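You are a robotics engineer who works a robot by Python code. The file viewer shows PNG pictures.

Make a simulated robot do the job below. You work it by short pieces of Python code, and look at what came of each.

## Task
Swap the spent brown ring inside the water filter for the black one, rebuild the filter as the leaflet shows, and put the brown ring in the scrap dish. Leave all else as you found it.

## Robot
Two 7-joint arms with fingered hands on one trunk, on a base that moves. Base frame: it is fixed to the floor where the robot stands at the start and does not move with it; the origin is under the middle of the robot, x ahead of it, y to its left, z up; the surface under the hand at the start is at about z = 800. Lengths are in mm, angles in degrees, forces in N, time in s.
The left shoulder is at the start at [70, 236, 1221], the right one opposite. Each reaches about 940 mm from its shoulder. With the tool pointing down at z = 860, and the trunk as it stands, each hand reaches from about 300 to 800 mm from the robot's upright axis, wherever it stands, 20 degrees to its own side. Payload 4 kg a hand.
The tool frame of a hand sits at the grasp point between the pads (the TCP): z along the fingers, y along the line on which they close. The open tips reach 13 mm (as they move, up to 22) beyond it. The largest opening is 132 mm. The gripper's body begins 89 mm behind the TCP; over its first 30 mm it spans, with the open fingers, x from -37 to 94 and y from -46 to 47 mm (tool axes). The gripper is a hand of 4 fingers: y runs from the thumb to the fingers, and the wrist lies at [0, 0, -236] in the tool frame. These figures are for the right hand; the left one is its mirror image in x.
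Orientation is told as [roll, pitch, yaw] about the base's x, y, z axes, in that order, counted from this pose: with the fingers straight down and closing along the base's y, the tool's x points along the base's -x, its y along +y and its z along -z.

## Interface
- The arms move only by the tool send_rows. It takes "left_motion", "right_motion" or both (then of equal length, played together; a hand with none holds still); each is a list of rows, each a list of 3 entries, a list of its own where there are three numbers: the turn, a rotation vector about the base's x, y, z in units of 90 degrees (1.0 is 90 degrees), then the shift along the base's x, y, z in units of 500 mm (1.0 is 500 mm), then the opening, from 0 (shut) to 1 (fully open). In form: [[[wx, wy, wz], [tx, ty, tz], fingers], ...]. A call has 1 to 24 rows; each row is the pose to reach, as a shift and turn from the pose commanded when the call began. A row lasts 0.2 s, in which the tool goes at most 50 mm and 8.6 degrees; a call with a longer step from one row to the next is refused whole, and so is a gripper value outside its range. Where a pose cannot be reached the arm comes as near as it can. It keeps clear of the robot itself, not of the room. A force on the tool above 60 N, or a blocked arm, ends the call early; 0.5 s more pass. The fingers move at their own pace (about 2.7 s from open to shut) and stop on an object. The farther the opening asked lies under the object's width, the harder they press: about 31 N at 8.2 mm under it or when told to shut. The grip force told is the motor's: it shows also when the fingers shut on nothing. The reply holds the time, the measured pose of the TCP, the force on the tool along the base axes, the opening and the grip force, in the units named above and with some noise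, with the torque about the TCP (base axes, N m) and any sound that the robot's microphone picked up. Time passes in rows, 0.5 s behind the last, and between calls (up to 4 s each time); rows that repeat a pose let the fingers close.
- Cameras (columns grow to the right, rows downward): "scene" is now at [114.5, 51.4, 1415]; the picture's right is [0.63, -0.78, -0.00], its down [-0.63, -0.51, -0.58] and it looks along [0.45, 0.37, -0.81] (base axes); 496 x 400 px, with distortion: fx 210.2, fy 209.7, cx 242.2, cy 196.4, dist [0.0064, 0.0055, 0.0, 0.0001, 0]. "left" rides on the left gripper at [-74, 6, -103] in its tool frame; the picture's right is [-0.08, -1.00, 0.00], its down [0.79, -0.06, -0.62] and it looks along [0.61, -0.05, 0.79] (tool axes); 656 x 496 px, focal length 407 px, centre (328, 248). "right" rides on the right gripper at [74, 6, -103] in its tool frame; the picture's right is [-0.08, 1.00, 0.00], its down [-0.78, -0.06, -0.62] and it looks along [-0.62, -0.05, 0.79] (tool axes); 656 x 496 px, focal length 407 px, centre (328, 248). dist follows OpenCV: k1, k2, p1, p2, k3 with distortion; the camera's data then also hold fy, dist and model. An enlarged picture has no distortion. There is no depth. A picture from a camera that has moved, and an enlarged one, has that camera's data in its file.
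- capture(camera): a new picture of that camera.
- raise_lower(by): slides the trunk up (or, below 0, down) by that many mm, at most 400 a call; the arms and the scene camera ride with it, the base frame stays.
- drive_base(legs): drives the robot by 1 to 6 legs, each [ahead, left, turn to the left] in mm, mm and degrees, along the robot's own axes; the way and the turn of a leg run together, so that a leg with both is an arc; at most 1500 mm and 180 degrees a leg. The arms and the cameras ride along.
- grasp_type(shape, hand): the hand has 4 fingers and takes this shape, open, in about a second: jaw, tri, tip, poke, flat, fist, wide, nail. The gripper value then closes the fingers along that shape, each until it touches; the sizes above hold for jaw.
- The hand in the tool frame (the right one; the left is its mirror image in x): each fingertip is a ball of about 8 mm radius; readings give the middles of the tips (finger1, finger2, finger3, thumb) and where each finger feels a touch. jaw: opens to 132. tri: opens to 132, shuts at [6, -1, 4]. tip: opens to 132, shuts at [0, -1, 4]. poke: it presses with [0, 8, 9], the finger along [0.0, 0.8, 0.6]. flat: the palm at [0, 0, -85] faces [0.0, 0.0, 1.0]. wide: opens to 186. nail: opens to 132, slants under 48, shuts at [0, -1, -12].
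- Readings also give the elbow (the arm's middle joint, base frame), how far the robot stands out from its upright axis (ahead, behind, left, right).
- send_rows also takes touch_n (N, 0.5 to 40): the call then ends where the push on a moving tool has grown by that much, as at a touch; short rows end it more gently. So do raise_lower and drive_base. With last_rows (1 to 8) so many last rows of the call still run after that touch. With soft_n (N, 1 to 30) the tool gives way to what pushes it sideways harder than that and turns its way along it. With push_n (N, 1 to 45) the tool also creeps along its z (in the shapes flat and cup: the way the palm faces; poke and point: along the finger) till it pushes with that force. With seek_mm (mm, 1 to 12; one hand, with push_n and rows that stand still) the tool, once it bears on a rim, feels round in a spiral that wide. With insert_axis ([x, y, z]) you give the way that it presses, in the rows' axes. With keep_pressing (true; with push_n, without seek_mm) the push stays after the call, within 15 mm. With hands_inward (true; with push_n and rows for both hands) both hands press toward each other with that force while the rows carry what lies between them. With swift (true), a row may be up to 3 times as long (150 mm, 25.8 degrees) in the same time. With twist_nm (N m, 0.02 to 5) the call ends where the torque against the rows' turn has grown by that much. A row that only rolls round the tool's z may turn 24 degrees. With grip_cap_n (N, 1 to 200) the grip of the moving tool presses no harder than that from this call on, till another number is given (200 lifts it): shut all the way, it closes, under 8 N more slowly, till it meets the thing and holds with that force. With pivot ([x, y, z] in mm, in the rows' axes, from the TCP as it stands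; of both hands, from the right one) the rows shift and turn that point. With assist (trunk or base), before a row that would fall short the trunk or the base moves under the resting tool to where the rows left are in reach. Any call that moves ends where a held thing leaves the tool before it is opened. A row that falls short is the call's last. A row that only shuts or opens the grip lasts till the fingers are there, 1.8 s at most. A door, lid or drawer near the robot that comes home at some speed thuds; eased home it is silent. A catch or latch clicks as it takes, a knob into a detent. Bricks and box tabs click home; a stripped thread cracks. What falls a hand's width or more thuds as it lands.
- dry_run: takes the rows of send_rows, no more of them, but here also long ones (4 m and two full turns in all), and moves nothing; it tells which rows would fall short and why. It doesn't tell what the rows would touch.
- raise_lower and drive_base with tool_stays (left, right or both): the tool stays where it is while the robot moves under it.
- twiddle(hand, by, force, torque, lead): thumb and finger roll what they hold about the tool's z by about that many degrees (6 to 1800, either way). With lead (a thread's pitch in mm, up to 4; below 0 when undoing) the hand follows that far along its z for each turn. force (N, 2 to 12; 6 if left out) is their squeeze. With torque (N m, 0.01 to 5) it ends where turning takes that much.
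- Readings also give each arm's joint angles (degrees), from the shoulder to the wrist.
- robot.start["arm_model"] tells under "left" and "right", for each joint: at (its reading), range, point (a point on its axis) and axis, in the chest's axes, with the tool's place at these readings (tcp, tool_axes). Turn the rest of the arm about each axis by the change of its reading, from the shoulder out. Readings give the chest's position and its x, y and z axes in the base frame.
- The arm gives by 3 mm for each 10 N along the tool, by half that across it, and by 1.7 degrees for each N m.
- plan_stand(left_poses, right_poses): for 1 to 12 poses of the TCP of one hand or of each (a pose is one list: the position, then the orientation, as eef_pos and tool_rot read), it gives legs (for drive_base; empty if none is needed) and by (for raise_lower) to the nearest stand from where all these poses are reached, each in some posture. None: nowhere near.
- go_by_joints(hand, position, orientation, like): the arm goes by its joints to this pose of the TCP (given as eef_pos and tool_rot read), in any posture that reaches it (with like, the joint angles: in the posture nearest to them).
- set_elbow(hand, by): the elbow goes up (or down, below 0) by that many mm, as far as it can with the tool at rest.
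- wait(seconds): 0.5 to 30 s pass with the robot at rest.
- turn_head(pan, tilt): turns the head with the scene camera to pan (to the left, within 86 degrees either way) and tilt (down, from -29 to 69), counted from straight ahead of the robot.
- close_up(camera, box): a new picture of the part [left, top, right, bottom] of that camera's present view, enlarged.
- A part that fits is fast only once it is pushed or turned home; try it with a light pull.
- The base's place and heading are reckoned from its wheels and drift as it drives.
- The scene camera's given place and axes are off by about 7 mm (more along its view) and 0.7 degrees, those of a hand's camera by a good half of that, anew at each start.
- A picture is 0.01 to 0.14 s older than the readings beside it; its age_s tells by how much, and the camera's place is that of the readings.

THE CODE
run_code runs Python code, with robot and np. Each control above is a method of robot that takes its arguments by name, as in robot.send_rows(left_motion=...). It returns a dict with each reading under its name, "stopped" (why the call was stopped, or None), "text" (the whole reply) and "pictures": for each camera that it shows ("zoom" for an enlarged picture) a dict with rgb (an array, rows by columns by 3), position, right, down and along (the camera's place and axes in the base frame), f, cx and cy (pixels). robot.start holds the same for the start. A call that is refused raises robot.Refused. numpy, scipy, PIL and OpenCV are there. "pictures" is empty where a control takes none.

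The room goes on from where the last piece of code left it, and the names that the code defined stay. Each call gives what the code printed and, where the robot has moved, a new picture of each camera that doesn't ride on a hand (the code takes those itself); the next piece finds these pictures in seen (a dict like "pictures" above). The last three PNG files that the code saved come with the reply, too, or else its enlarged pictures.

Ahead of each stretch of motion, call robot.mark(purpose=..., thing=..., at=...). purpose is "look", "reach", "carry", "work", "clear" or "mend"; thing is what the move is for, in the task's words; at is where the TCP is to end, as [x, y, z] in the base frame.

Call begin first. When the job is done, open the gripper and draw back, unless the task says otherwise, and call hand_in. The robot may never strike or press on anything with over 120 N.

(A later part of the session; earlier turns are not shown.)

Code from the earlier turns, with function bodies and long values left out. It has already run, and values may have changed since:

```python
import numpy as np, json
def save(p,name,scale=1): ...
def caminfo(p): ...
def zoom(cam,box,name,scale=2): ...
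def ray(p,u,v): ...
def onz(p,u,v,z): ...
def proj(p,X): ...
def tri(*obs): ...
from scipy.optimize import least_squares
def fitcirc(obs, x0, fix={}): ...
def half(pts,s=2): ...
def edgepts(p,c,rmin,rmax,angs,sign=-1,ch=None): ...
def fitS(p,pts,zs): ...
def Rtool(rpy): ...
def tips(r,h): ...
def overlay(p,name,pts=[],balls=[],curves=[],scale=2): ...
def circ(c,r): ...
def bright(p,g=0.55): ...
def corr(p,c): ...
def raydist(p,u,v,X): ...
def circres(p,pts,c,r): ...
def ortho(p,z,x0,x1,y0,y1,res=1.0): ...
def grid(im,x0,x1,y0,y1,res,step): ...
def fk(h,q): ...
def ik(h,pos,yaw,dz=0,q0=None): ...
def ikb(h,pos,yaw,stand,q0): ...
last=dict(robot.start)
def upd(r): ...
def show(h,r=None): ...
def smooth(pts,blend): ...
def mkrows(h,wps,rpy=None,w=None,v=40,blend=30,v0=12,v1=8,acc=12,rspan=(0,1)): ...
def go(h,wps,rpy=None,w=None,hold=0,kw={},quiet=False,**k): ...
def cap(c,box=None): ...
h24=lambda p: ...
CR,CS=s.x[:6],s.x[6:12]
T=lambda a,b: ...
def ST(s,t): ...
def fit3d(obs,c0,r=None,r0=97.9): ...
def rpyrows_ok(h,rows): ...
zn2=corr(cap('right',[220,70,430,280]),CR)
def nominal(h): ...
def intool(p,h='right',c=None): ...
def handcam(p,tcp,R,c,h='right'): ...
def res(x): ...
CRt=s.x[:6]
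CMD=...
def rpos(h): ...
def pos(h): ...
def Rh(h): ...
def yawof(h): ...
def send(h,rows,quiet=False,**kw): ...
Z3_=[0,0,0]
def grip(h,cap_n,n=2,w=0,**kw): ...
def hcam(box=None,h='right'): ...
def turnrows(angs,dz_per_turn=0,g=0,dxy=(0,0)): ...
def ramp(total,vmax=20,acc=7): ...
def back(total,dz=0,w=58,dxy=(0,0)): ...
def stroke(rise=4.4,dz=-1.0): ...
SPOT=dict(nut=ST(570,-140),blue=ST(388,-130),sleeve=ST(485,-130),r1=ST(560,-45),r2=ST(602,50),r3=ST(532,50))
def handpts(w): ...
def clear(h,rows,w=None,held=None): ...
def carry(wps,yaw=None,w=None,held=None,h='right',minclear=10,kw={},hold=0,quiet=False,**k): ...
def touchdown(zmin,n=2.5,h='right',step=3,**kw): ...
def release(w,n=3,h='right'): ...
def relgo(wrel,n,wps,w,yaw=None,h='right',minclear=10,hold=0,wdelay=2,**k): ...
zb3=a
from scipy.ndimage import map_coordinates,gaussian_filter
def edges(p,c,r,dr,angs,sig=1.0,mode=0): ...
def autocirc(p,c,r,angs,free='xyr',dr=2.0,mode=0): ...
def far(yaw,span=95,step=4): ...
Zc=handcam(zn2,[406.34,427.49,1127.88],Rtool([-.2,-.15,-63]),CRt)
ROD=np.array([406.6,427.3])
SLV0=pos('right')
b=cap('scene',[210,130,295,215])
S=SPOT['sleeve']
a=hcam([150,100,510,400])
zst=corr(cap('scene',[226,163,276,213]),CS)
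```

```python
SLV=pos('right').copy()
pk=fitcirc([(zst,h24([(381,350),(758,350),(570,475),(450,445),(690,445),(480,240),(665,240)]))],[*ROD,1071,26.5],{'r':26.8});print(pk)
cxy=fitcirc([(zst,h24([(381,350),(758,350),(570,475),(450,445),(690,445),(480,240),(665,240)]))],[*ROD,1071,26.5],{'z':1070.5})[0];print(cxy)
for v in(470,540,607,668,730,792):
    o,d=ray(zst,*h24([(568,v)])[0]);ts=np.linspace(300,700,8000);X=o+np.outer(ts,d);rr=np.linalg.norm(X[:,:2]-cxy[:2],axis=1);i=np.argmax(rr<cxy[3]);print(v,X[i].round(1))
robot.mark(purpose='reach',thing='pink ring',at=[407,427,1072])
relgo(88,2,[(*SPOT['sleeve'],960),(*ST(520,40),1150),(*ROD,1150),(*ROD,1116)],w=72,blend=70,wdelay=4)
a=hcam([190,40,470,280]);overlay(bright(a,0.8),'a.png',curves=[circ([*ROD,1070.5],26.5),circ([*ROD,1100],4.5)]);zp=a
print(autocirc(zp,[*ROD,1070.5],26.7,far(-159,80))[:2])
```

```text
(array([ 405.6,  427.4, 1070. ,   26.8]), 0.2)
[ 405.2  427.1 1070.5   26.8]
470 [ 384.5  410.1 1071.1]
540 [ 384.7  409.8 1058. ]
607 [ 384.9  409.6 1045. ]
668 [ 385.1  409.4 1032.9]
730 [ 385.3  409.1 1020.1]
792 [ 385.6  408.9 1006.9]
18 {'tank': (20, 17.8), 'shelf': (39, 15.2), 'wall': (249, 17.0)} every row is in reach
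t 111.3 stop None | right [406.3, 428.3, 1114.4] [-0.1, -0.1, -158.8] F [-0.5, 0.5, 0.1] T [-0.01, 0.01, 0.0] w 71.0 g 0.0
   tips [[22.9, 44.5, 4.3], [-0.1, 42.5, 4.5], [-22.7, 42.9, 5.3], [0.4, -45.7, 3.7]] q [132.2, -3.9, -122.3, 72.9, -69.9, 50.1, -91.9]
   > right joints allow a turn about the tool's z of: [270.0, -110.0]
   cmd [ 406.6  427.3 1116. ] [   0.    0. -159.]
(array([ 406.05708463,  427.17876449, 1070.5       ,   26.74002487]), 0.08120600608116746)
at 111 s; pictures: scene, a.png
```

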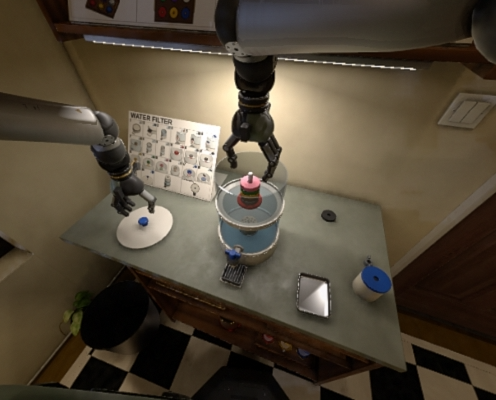

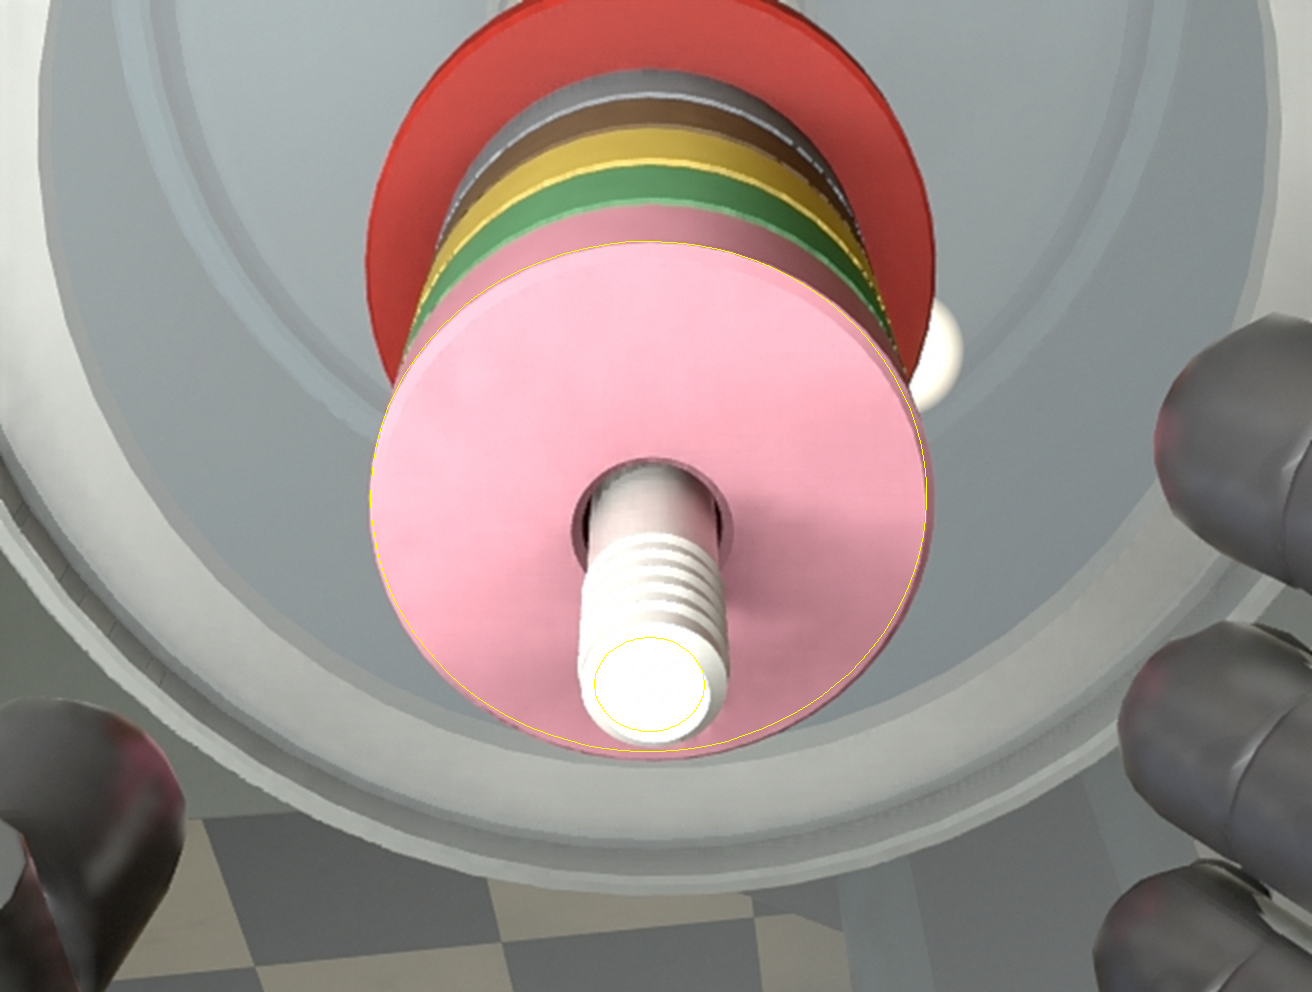

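```python
CMD['right'][0][2]-=1.0;ROD=np.array([406.4,427.3])
RB=dict(pink=1058,green=1045.1,yellow=1032.2,brown=1019.3);G={}
def takering(name,spot):
    carry([(*ROD,RB[name]+14.3)],w=66,v=24,v0=9,v1=5,minclear=4,quiet=True)
    grip('right',12,2)
    a=hcam([170,100,490,360]);overlay(bright(a,0.8),'a.png',curves=[circ([*ROD,RB[name]+12.9],26.7)],scale=1.5)
    b=cap('scene',[215,150,290,215]);save(bright(b,0.7),'b.png',2)
    G[name]=dict(p=pos('right'),pic=a)
def liftring(name,spot):
    robot.mark(purpose='carry',thing=name+' ring',at=[*np.round(spot),816])
    r=go('right',[(*pos('right')[:2],1123)],v=9,v0=3,v1=9,acc=2,kw=dict(touch_n=4))
    a=hcam([170,100,490,360]);overlay(bright(a,0.8),'c.png',curves=[circ([*ROD,pos('right')[2]-1.4],26.7)],scale=1.5)
    return r
takering('pink',SPOT['r1'])
```

```text
4 {'tank': (16, 2.0), 'shelf': (54, 0.0), 'wall': (249, 0.0)} every row is in reach
t 114.0 stop None | right [405.4, 427.3, 1073.2] [-0.1, -0.1, -158.8] F [0.6, 0.4, 0.5] T [-0.03, -0.01, 0.02] w 45.2 g 2.3
   tips [[23.2, 24.5, 6.6], [-0.2, 34.9, 5.6], [-22.8, 23.9, 4.4], [-0.6, -36.1, 4.7]] q [128.1, -2.4, -121.2, 76.4, -67.5, 44.3, -88.4]
   > left_mean force: [0.11, 0.2, -0.01]
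   > right_mean force: [-0.12, -0.05, 0.23]
   > right_touch: [[17.0, 20.5, 5.2], -, [-18.2, 18.9, 5.6], [-2.0, -27.0, 4.9]]
   > right joints allow a turn about the tool's z of: [270.0, -110.0]
   cmd [ 406.4  427.3 1072.3] [   0.    0. -159.]
at 114 s; pictures: scene, a.png, b.png
```

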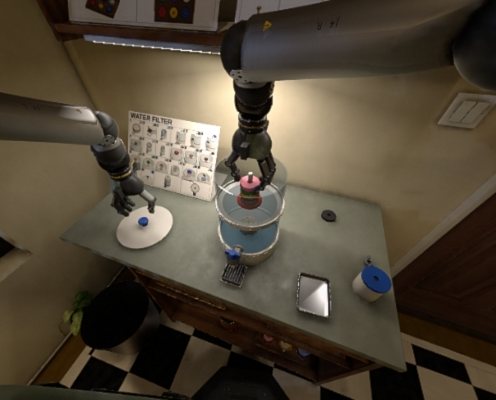

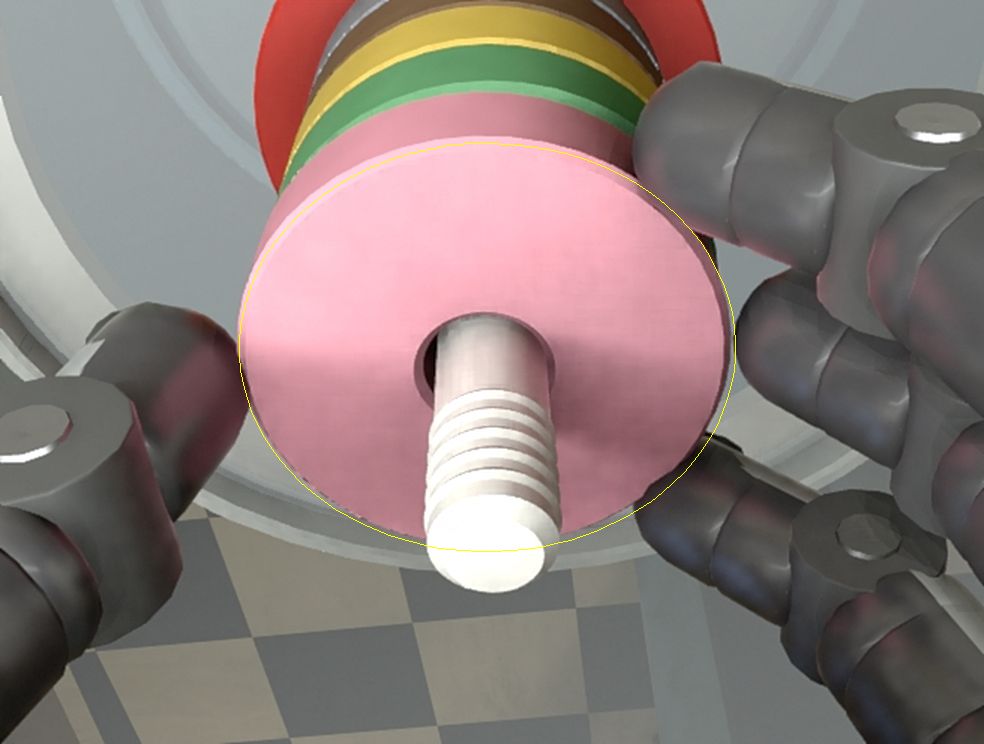

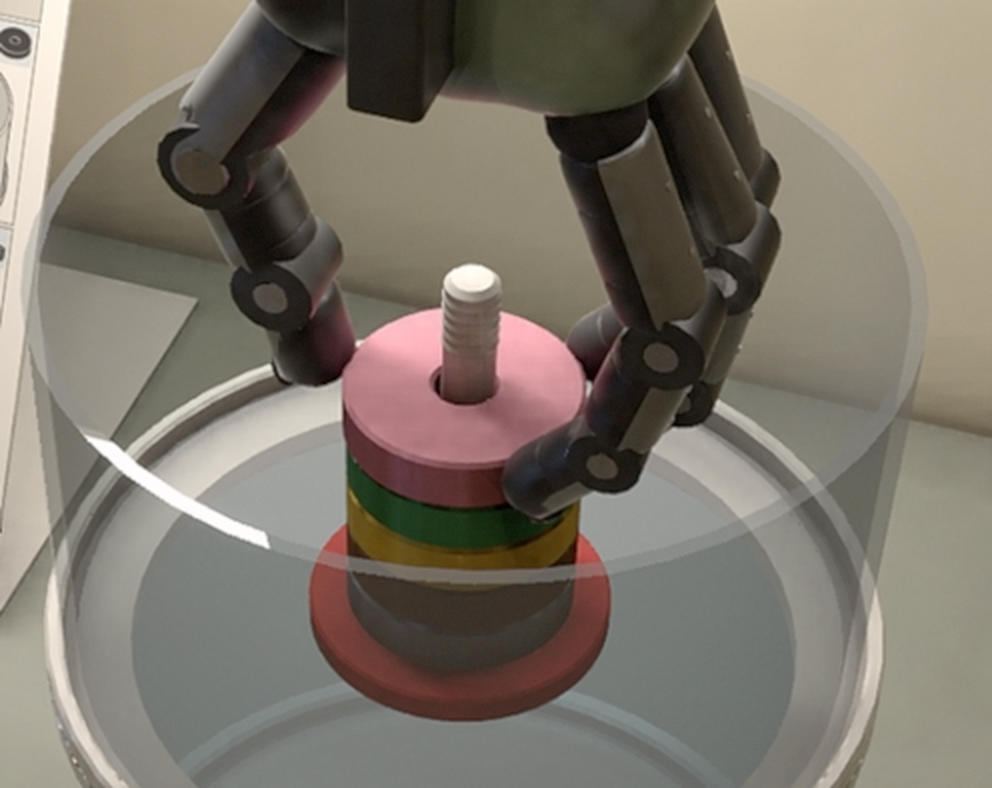

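```python
def liftring(name,spot,pre=1,ztop=1123):
    robot.mark(purpose='carry',thing=name+' ring',at=[*np.round(spot),816])
    rows=[[Z3_,Z3_,0]]*pre+mkrows('right',[(*pos('right')[:2],ztop)],v=9,v0=3,v1=9,acc=2)
    r=send('right',rows,touch_n=4)
    a=hcam([170,100,490,360]);overlay(bright(a,0.8),'a.png',curves=[circ([*ROD,pos('right')[2]-1.4],26.7)],scale=1.5)
    b=cap('scene',[215,135,290,200]);save(bright(b,0.7),'b.png',2)
    return r
liftring('pink',SPOT['r1']);
```

```text
t 116.7 stop None | right [405.7, 427.4, 1123.1] [-0.1, 0.0, -158.8] F [0.4, -0.3, 0.0] T [-0.01, -0.01, 0.02] w 42.4 g 11.9
   tips [[22.8, 21.7, 5.0], [0.0, 33.6, 4.1], [-23.1, 22.2, 4.9], [-0.5, -32.1, 2.9]] q [133.1, -4.2, -122.5, 72.2, -70.5, 51.3, -92.7]
   > right_touch: [[18.2, 18.8, 4.8], [1.2, 26.5, 4.7], [-19.0, 17.3, 5.6], [-1.0, -27.6, 5.0]]
   > right joints allow a turn about the tool's z of: [270.0, -110.0]
   cmd [ 406.4  427.3 1123. ] [   0.    0. -159.]
at 117 s; pictures: scene, a.png, b.png
```

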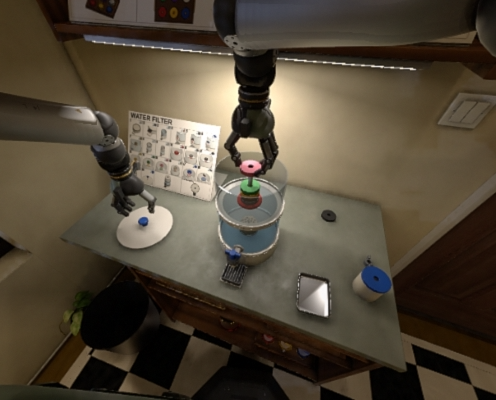

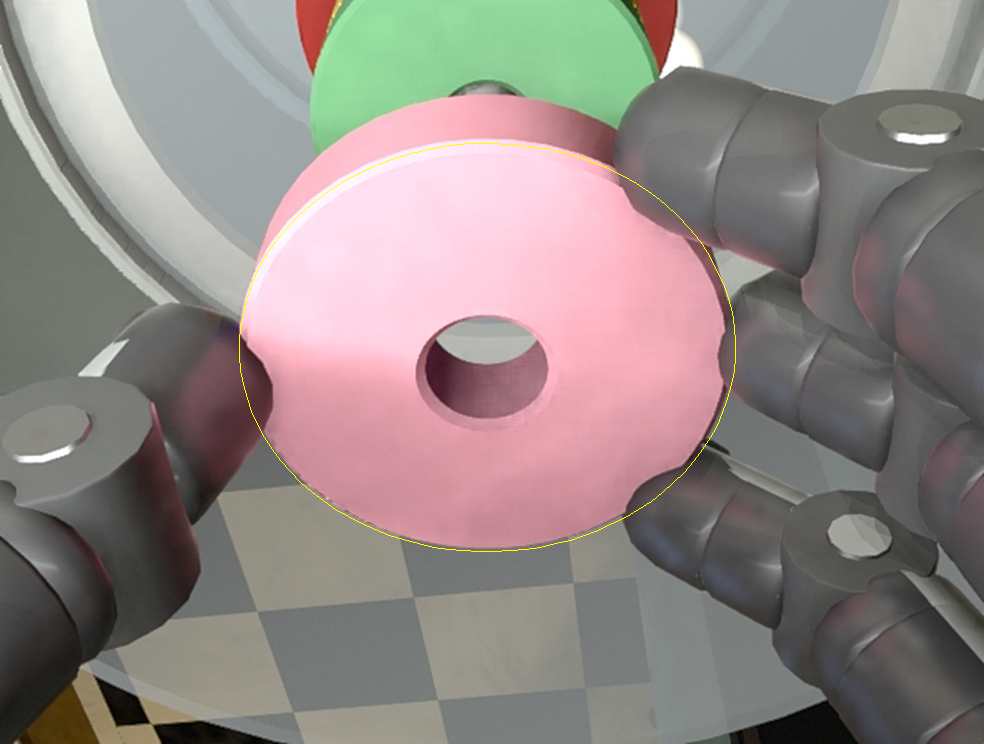

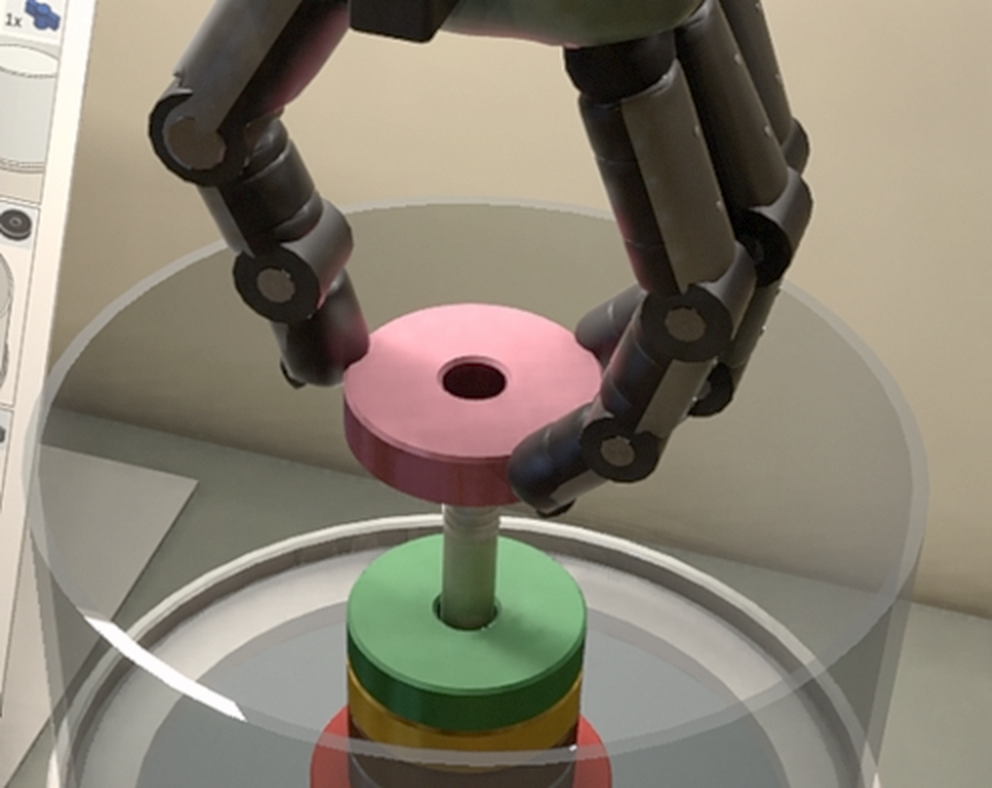

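```python
PL={}
def layring(name,st):
    S=ST(*st)
    carry([(*pos('right')[:2],1136),(*ST(535,min(st[1]+10,45) if st[1]>0 else 30),1138),(*S,990),(*S,823)],held=(27,14.5),blend=[12,55,80],minclear=8,quiet=True)
    touchdown(810,n=2.0);PL[name]=pos('right')
    a=hcam([170,100,490,360]);save(bright(a,0.7),'a.png',1.2)
def backto(name,st,w=68):
    robot.mark(purpose='reach',thing=name+' ring',at=[406,427,RB[name]+14])
    relgo(68,2,[(*ST(*st),960),(*ST(535,30 if st[1]<0 else 42),1146),(*ROD,1146),(*ROD,1116)],w=w,blend=[70,55,40],wdelay=4)
    a=hcam([190,40,470,280]);overlay(bright(a,0.8),'b.png',curves=[circ([*ROD,RB[name]+12.4],26.7),circ([*ROD,1100],4.5)],scale=1.5)
    print(autocirc(a,[*ROD,RB[name]+12.4],26.7,far(-159,85))[:2]);return a
STS=dict(pink=(560,-45),green=(602,50),yellow=(532,50))
layring('pink',STS['pink'])
```

```text
15 {'tank': (18, 3.0), 'shelf': (39, 5.0), 'wall': (222, 15.0)} every row is in reach
t 122.0 stop stopped in row 4 (right hand): the force on the tool changed by as much as was asked; the commanded pose now lies on the row's line, as far along as the tool got | right [539.0, 158.5, 816.7] [-0.1, -0.1, -158.8] F [-0.4, 0.1, -1.0] T [0.0, -0.01, -0.02] w 41.5 g 12.1
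   tips [[22.8, 21.7, 5.0], [0.3, 31.3, 5.1], [-23.1, 22.2, 4.9], [-0.5, -32.1, 2.9]] q [103.5, 42.9, -126.5, 102.5, -61.4, 3.9, -108.0]
   > right_touch: [[17.7, 18.6, 4.6], [0.9, 27.0, 5.4], [-19.2, 17.7, 4.6], [-1.5, -27.5, 4.6]]
   > right joints allow a turn about the tool's z of: [280.0, -70.0]
   > stopped in row 4 (right hand): the force on the tool changed by as much as was asked; the commanded pose now lies on the row's line, as far along as the tool got
   cmd [539.2 158.4 816.7] [   0.    0. -159.]
at 122 s; pictures: scene, a.png
```

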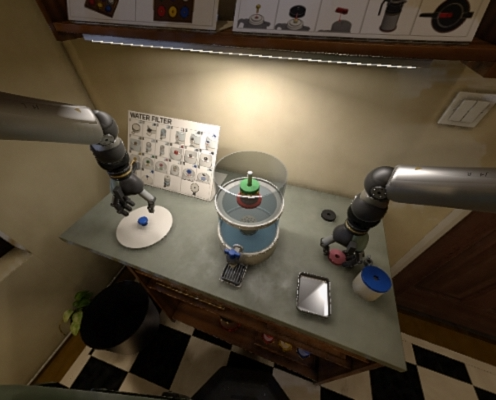

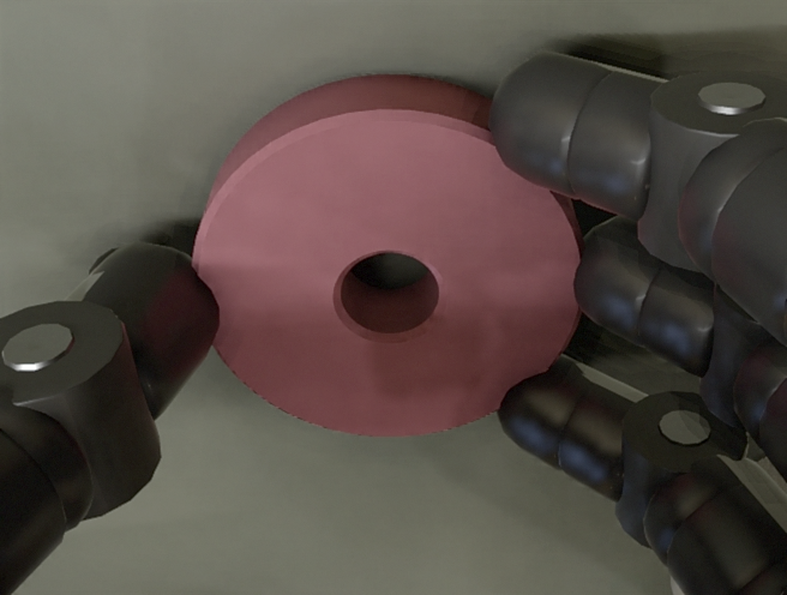

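```python
def backto(name,st,w=66,wrel=63):
    robot.mark(purpose='reach',thing=name+' ring',at=[406,427,RB[name]+14])
    relgo(wrel,2,[(*ST(*st),960),(*ST(535,30 if st[1]<0 else 42),1146),(*ROD,1146),(*ROD,1116)],w=w,blend=[70,55,40],wdelay=4)
    a=hcam([190,40,470,280]);overlay(bright(a,0.8),'c.png',curves=[circ([*ROD,RB[name]+12.4],26.7),circ([*ROD,1100],4.5)],scale=1.5)
    f=autocirc(a,[*ROD,RB[name]+12.4],26.7,far(-159,85));print(f[:2]);return f[0]
f=backto('green',STS['pink'])
b=cap('scene',[300,225,400,310]);save(bright(b,0.7),'b.png',1.5)
```

```text
18 {'tank': (26, 15.2), 'shelf': (35, 12.0), 'wall': (222, 5.2)} every row is in reach
t 127.7 stop None | right [407.3, 426.7, 1116.3] [-0.1, -0.1, -158.8] F [0.4, 0.4, 0.1] T [-0.01, 0.0, 0.02] w 64.8 g 0.1
   tips [[22.8, 40.5, 6.4], [0.2, 40.6, 4.2], [-23.1, 40.2, 4.8], [0.3, -41.7, 3.1]] q [132.6, -3.9, -122.5, 72.9, -69.9, 50.5, -92.0]
   > right joints allow a turn about the tool's z of: [270.0, -110.0]
   cmd [ 406.4  427.3 1116. ] [   0.    0. -159.]
(array([ 406.05689621,  427.95198886, 1057.5       ,   26.70137301]), 0.008090309553395514)
at 128 s; pictures: scene, c.png, b.png
```

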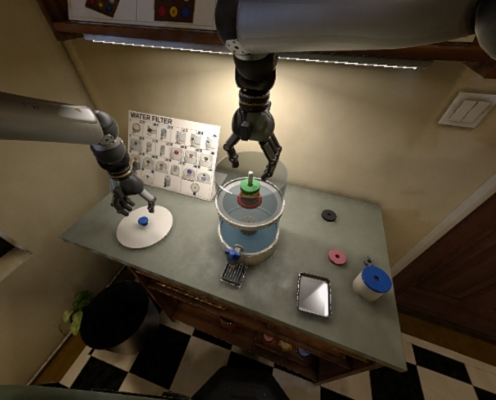

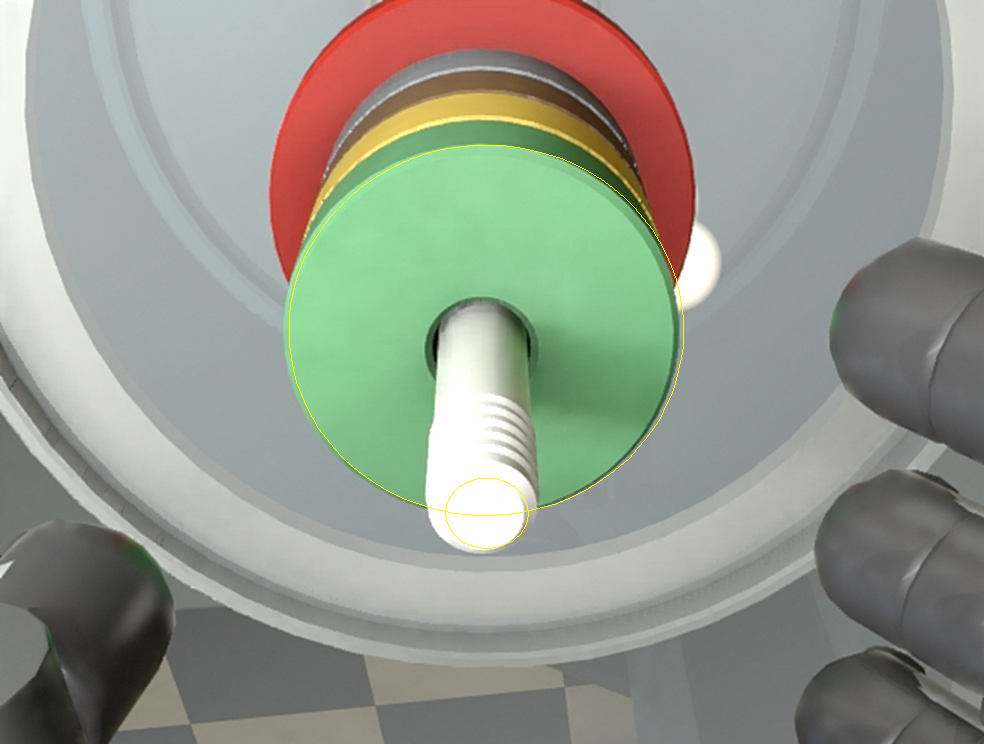

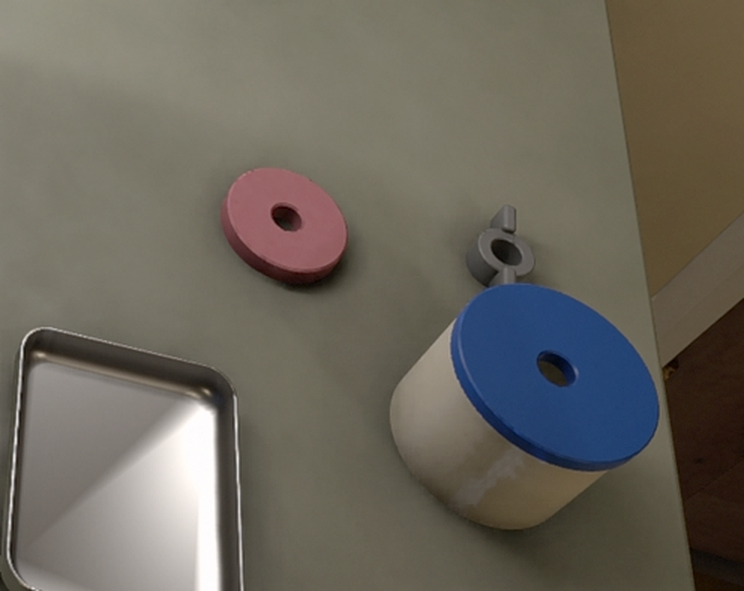

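```python
ROD=f[:2].copy()
def takering(name):
    carry([(*ROD,RB[name]+14.3)],w=63,v=24,v0=9,v1=5,minclear=4,quiet=True)
    grip('right',12,3)
    G[name]=dict(p=pos('right'),pic=hcam([170,100,490,360]))
    overlay(bright(G[name]['pic'],0.8),'c.png',curves=[circ([*ROD,RB[name]+12.4],26.7)],scale=1.2)
    assert last['right_grip_force']>2 and 38<last['right_gripper_width']<48
takering('green')
liftring('green',ST(*STS['green']),pre=0);
```

```text
5 {'tank': (11, 5.0), 'shelf': (53, 0.0), 'wall': (249, 0.0)} every row is in reach
t 131.4 stop None | right [405.3, 428.1, 1058.7] [-0.1, -0.1, -158.8] F [1.2, 0.4, 0.1] T [0.02, 0.04, 0.03] w 41.8 g 12.1
   tips [[23.0, 23.9, 5.2], [0.8, 32.9, 5.8], [-22.4, 21.5, 5.3], [-0.1, -34.2, 3.2]] q [127.0, -2.1, -121.1, 77.2, -66.7, 42.8, -87.4]
   > left_mean force: [0.09, 0.0, -0.13]
   > right_mean force: [0.26, -0.22, -0.01]
   > right_touch: [[18.3, 19.8, 6.0], [1.0, 26.8, 4.9], [-18.8, 18.0, 4.9], [-1.8, -27.1, 3.9]]
   > right joints allow a turn about the tool's z of: [260.0, -110.0]
   cmd [ 406.1  428.  1059.4] [   0.    0. -159.]
t 134.5 stop None | right [405.4, 428.8, 1123.8] [-0.1, 0.0, -158.8] F [-0.6, -0.3, -0.9] T [-0.01, -0.01, 0.01] w 41.7 g 11.9
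   tips [[23.0, 23.9, 5.2], [-0.1, 31.7, 4.8], [-22.4, 21.5, 5.3], [-0.1, -34.2, 3.2]] q [133.3, -4.4, -122.6, 72.0, -70.5, 51.6, -92.8]
   > right_touch: [[18.6, 20.0, 5.6], [1.2, 26.2, 4.6], [-18.5, 18.3, 5.2], [-2.0, -26.5, 4.1]]
   > right joints allow a turn about the tool's z of: [270.0, -110.0]
   cmd [ 406.1  428.  1123. ] [   0.    0. -159.]
at 134 s; pictures: scene, c.png, a.png, b.png
```

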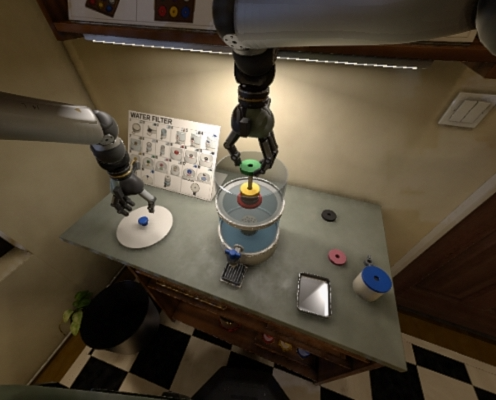

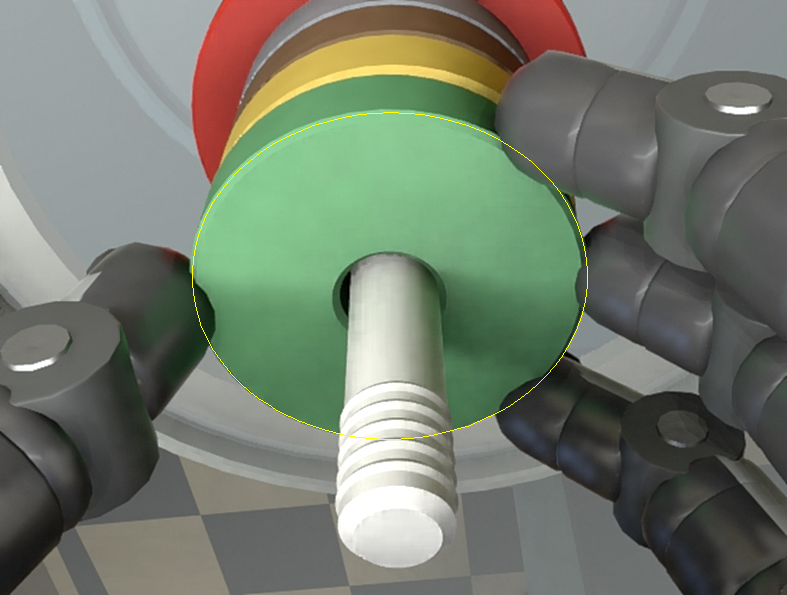

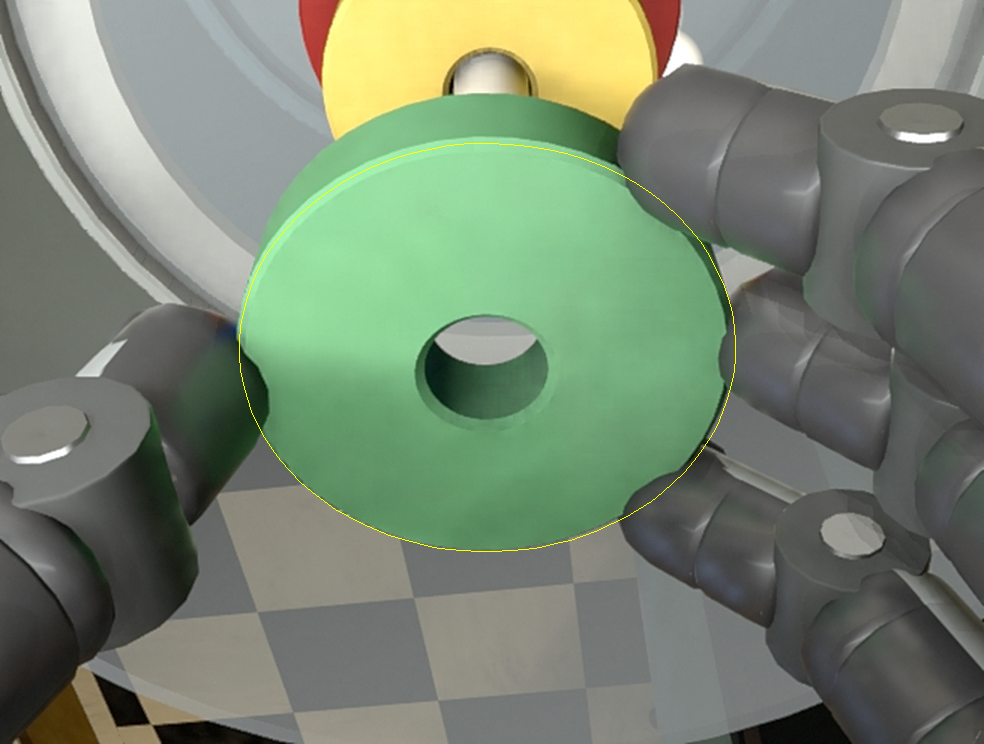

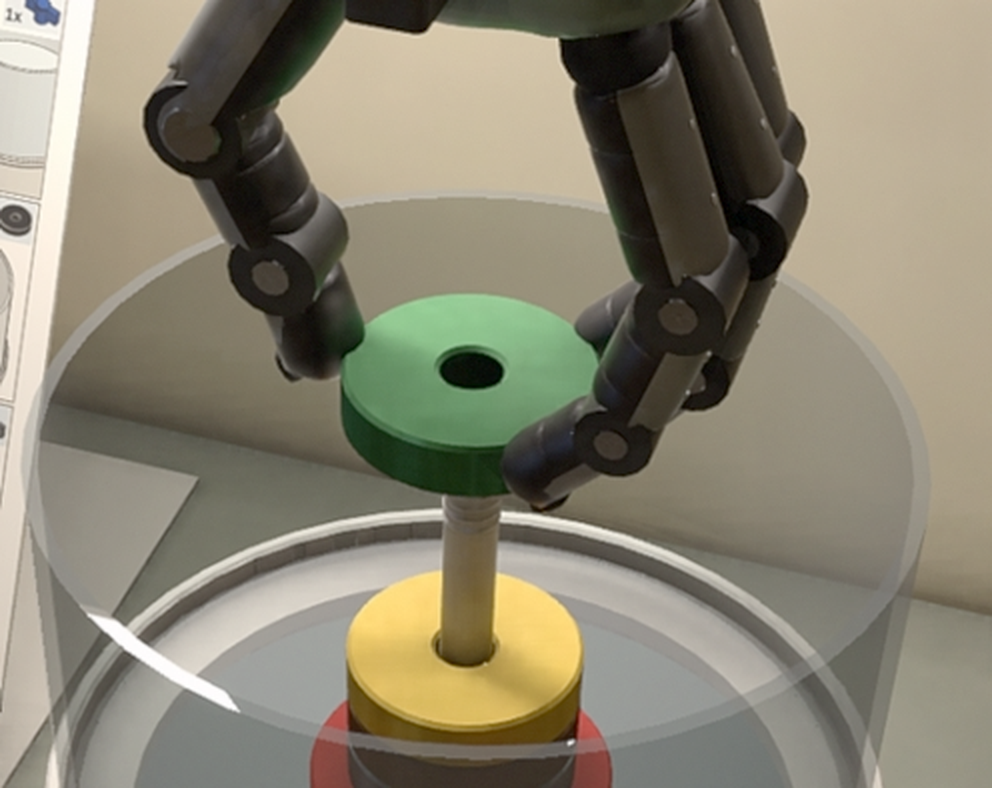

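```python
layring('green',STS['green'])
assert last['stopped'] and 813<pos('right')[2]<820
f=backto('yellow',STS['green'])
b=cap('scene',[280,205,400,310]);save(bright(b,0.7),'b.png',1.5)
```

```text
15 {'tank': (18, 3.0), 'shelf': (28, 8.8), 'wall': (180, 15.0)} every row is in reach
t 139.3 stop stopped in row 5 (right hand): the force on the tool changed by as much as was asked; the commanded pose now lies on the row's line, as far along as the tool got | right [542.9, 263.9, 816.4] [-0.1, -0.1, -158.8] F [0.0, -0.6, -0.3] T [-0.01, 0.02, -0.01] w 41.8 g 11.3
   tips [[22.9, 22.5, 4.9], [-0.1, 31.7, 4.8], [-23.6, 20.3, 4.8], [-0.1, -34.2, 3.2]] q [100.6, 26.0, -125.3, 86.5, -59.9, 11.2, -104.8]
   > right_touch: [[17.6, 18.6, 5.0], [0.2, 26.4, 5.0], [-18.2, 17.4, 5.2], [-0.3, -26.8, 4.6]]
   > right joints allow a turn about the tool's z of: [290.0, -70.0]
   > stopped in row 5 (right hand): the force on the tool changed by as much as was asked; the commanded pose now lies on the row's line, as far along as the tool got
   cmd [544.4 262.2 816.4] [   0.    0. -159.]
17 {'tank': (26, 14.2), 'shelf': (33, 8.0), 'wall': (180, 5.0)} every row is in reach
t 144.1 stop None | right [404.7, 428.3, 1115.9] [0.0, -0.1, -158.7] F [-0.7, -0.3, 0.0] T [-0.03, 0.01, 0.01] w 64.5 g 0.0
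   tips [[22.5, 40.7, 4.7], [-0.2, 39.8, 5.5], [-23.4, 40.3, 5.1], [0.5, -41.6, 3.3]] q [132.0, -4.1, -121.7, 72.5, -70.7, 49.9, -92.3]
   > right joints allow a turn about the tool's z of: [270.0, -110.0]
   cmd [ 406.1  428.  1116. ] [   0.    0. -159.]
(array([ 406.62662251,  427.81357766, 1044.6       ,   26.53945574]), 0.050731330233361405)
at 144 s; pictures: scene, a.png, c.png, b.png
```

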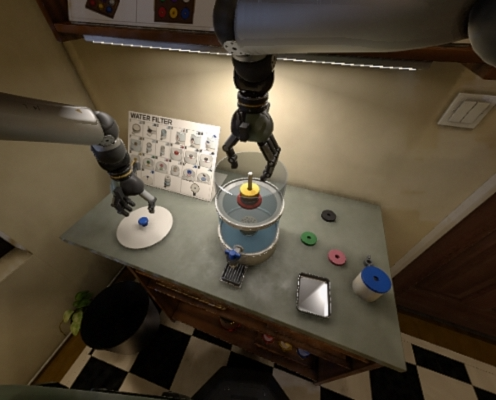

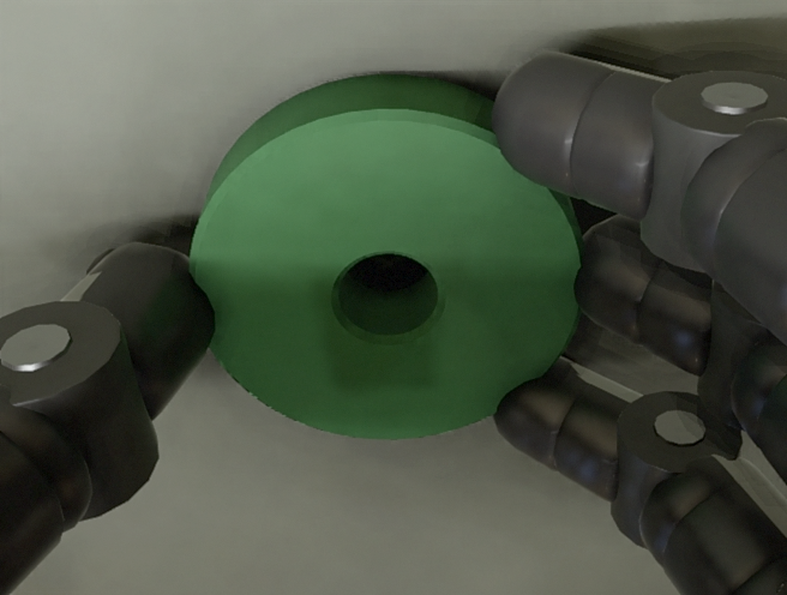

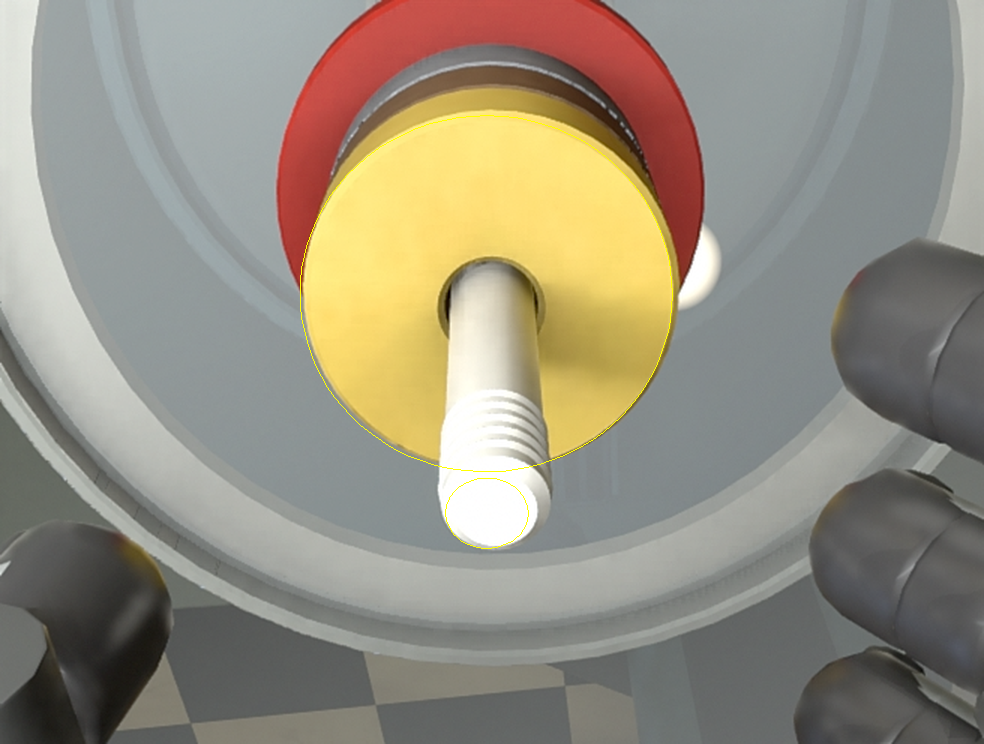

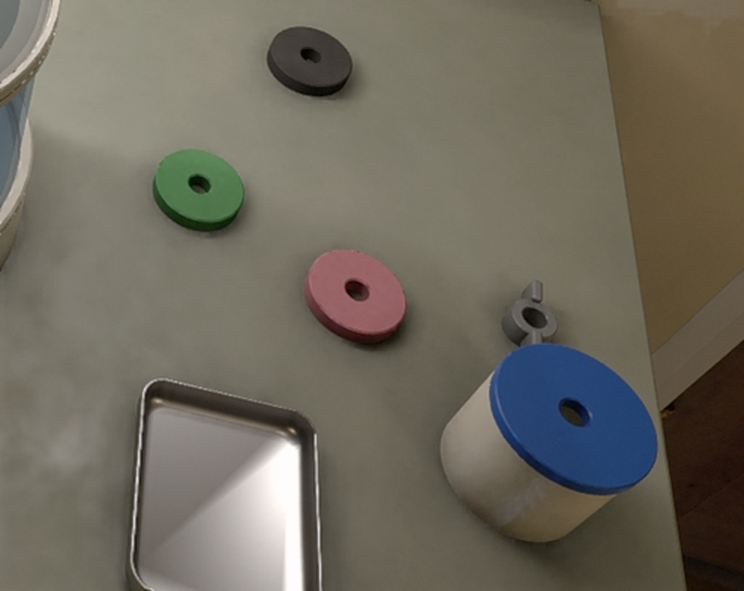

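```python
ROD=np.array([406.7,427.3])
takering('yellow')
liftring('yellow',ST(*STS['yellow']),pre=0);
zd=corr(cap('scene',[290,265,340,325]),CS);save(bright(zd,0.7),'c.png',2)
```

```text
5 {'tank': (11, 5.0), 'shelf': (53, 0.0), 'wall': (249, 0.0)} every row is in reach
t 147.0 stop None | right [406.5, 425.7, 1046.8] [-0.1, -0.1, -158.7] F [0.5, 0.4, 0.5] T [0.0, 0.03, 0.0] w 44.4 g 10.5
   tips [[22.9, 23.3, 6.3], [0.2, 33.2, 5.1], [-22.6, 22.2, 4.8], [0.1, -36.8, 4.2]] q [125.1, -1.5, -120.5, 78.0, -66.7, 40.5, -87.0]
   > left_mean force: [0.14, -0.04, -0.01]
   > right_mean force: [0.01, -0.1, 0.22]
   > right_touch: [[16.9, 18.5, 6.2], -, [-18.5, 17.0, 5.7], [-3.2, -29.5, 4.3]]
   > right joints allow a turn about the tool's z of: [260.0, -110.0]
   cmd [ 406.7  427.3 1046.5] [   0.    0. -159.]
t 150.5 stop None | right [406.2, 427.5, 1121.9] [-0.1, -0.1, -158.7] F [1.2, 0.1, -0.8] T [0.01, 0.02, 0.03] w 41.3 g 12.1
   tips [[22.5, 21.8, 5.0], [0.9, 32.0, 4.5], [-22.7, 21.2, 5.1], [-0.3, -34.9, 4.1]] q [132.5, -4.3, -122.0, 71.7, -71.3, 50.7, -93.2]
   > right_touch: [[18.3, 17.8, 4.6], [1.1, 26.2, 5.1], [-19.5, 17.2, 4.6], [-2.7, -28.6, 4.1]]
   > right joints allow a turn about the tool's z of: [270.0, -110.0]
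   cmd [ 406.7  427.3 1123. ] [   0.    0. -159.]
at 151 s; pictures: scene, a.png, b.png, c.png
```

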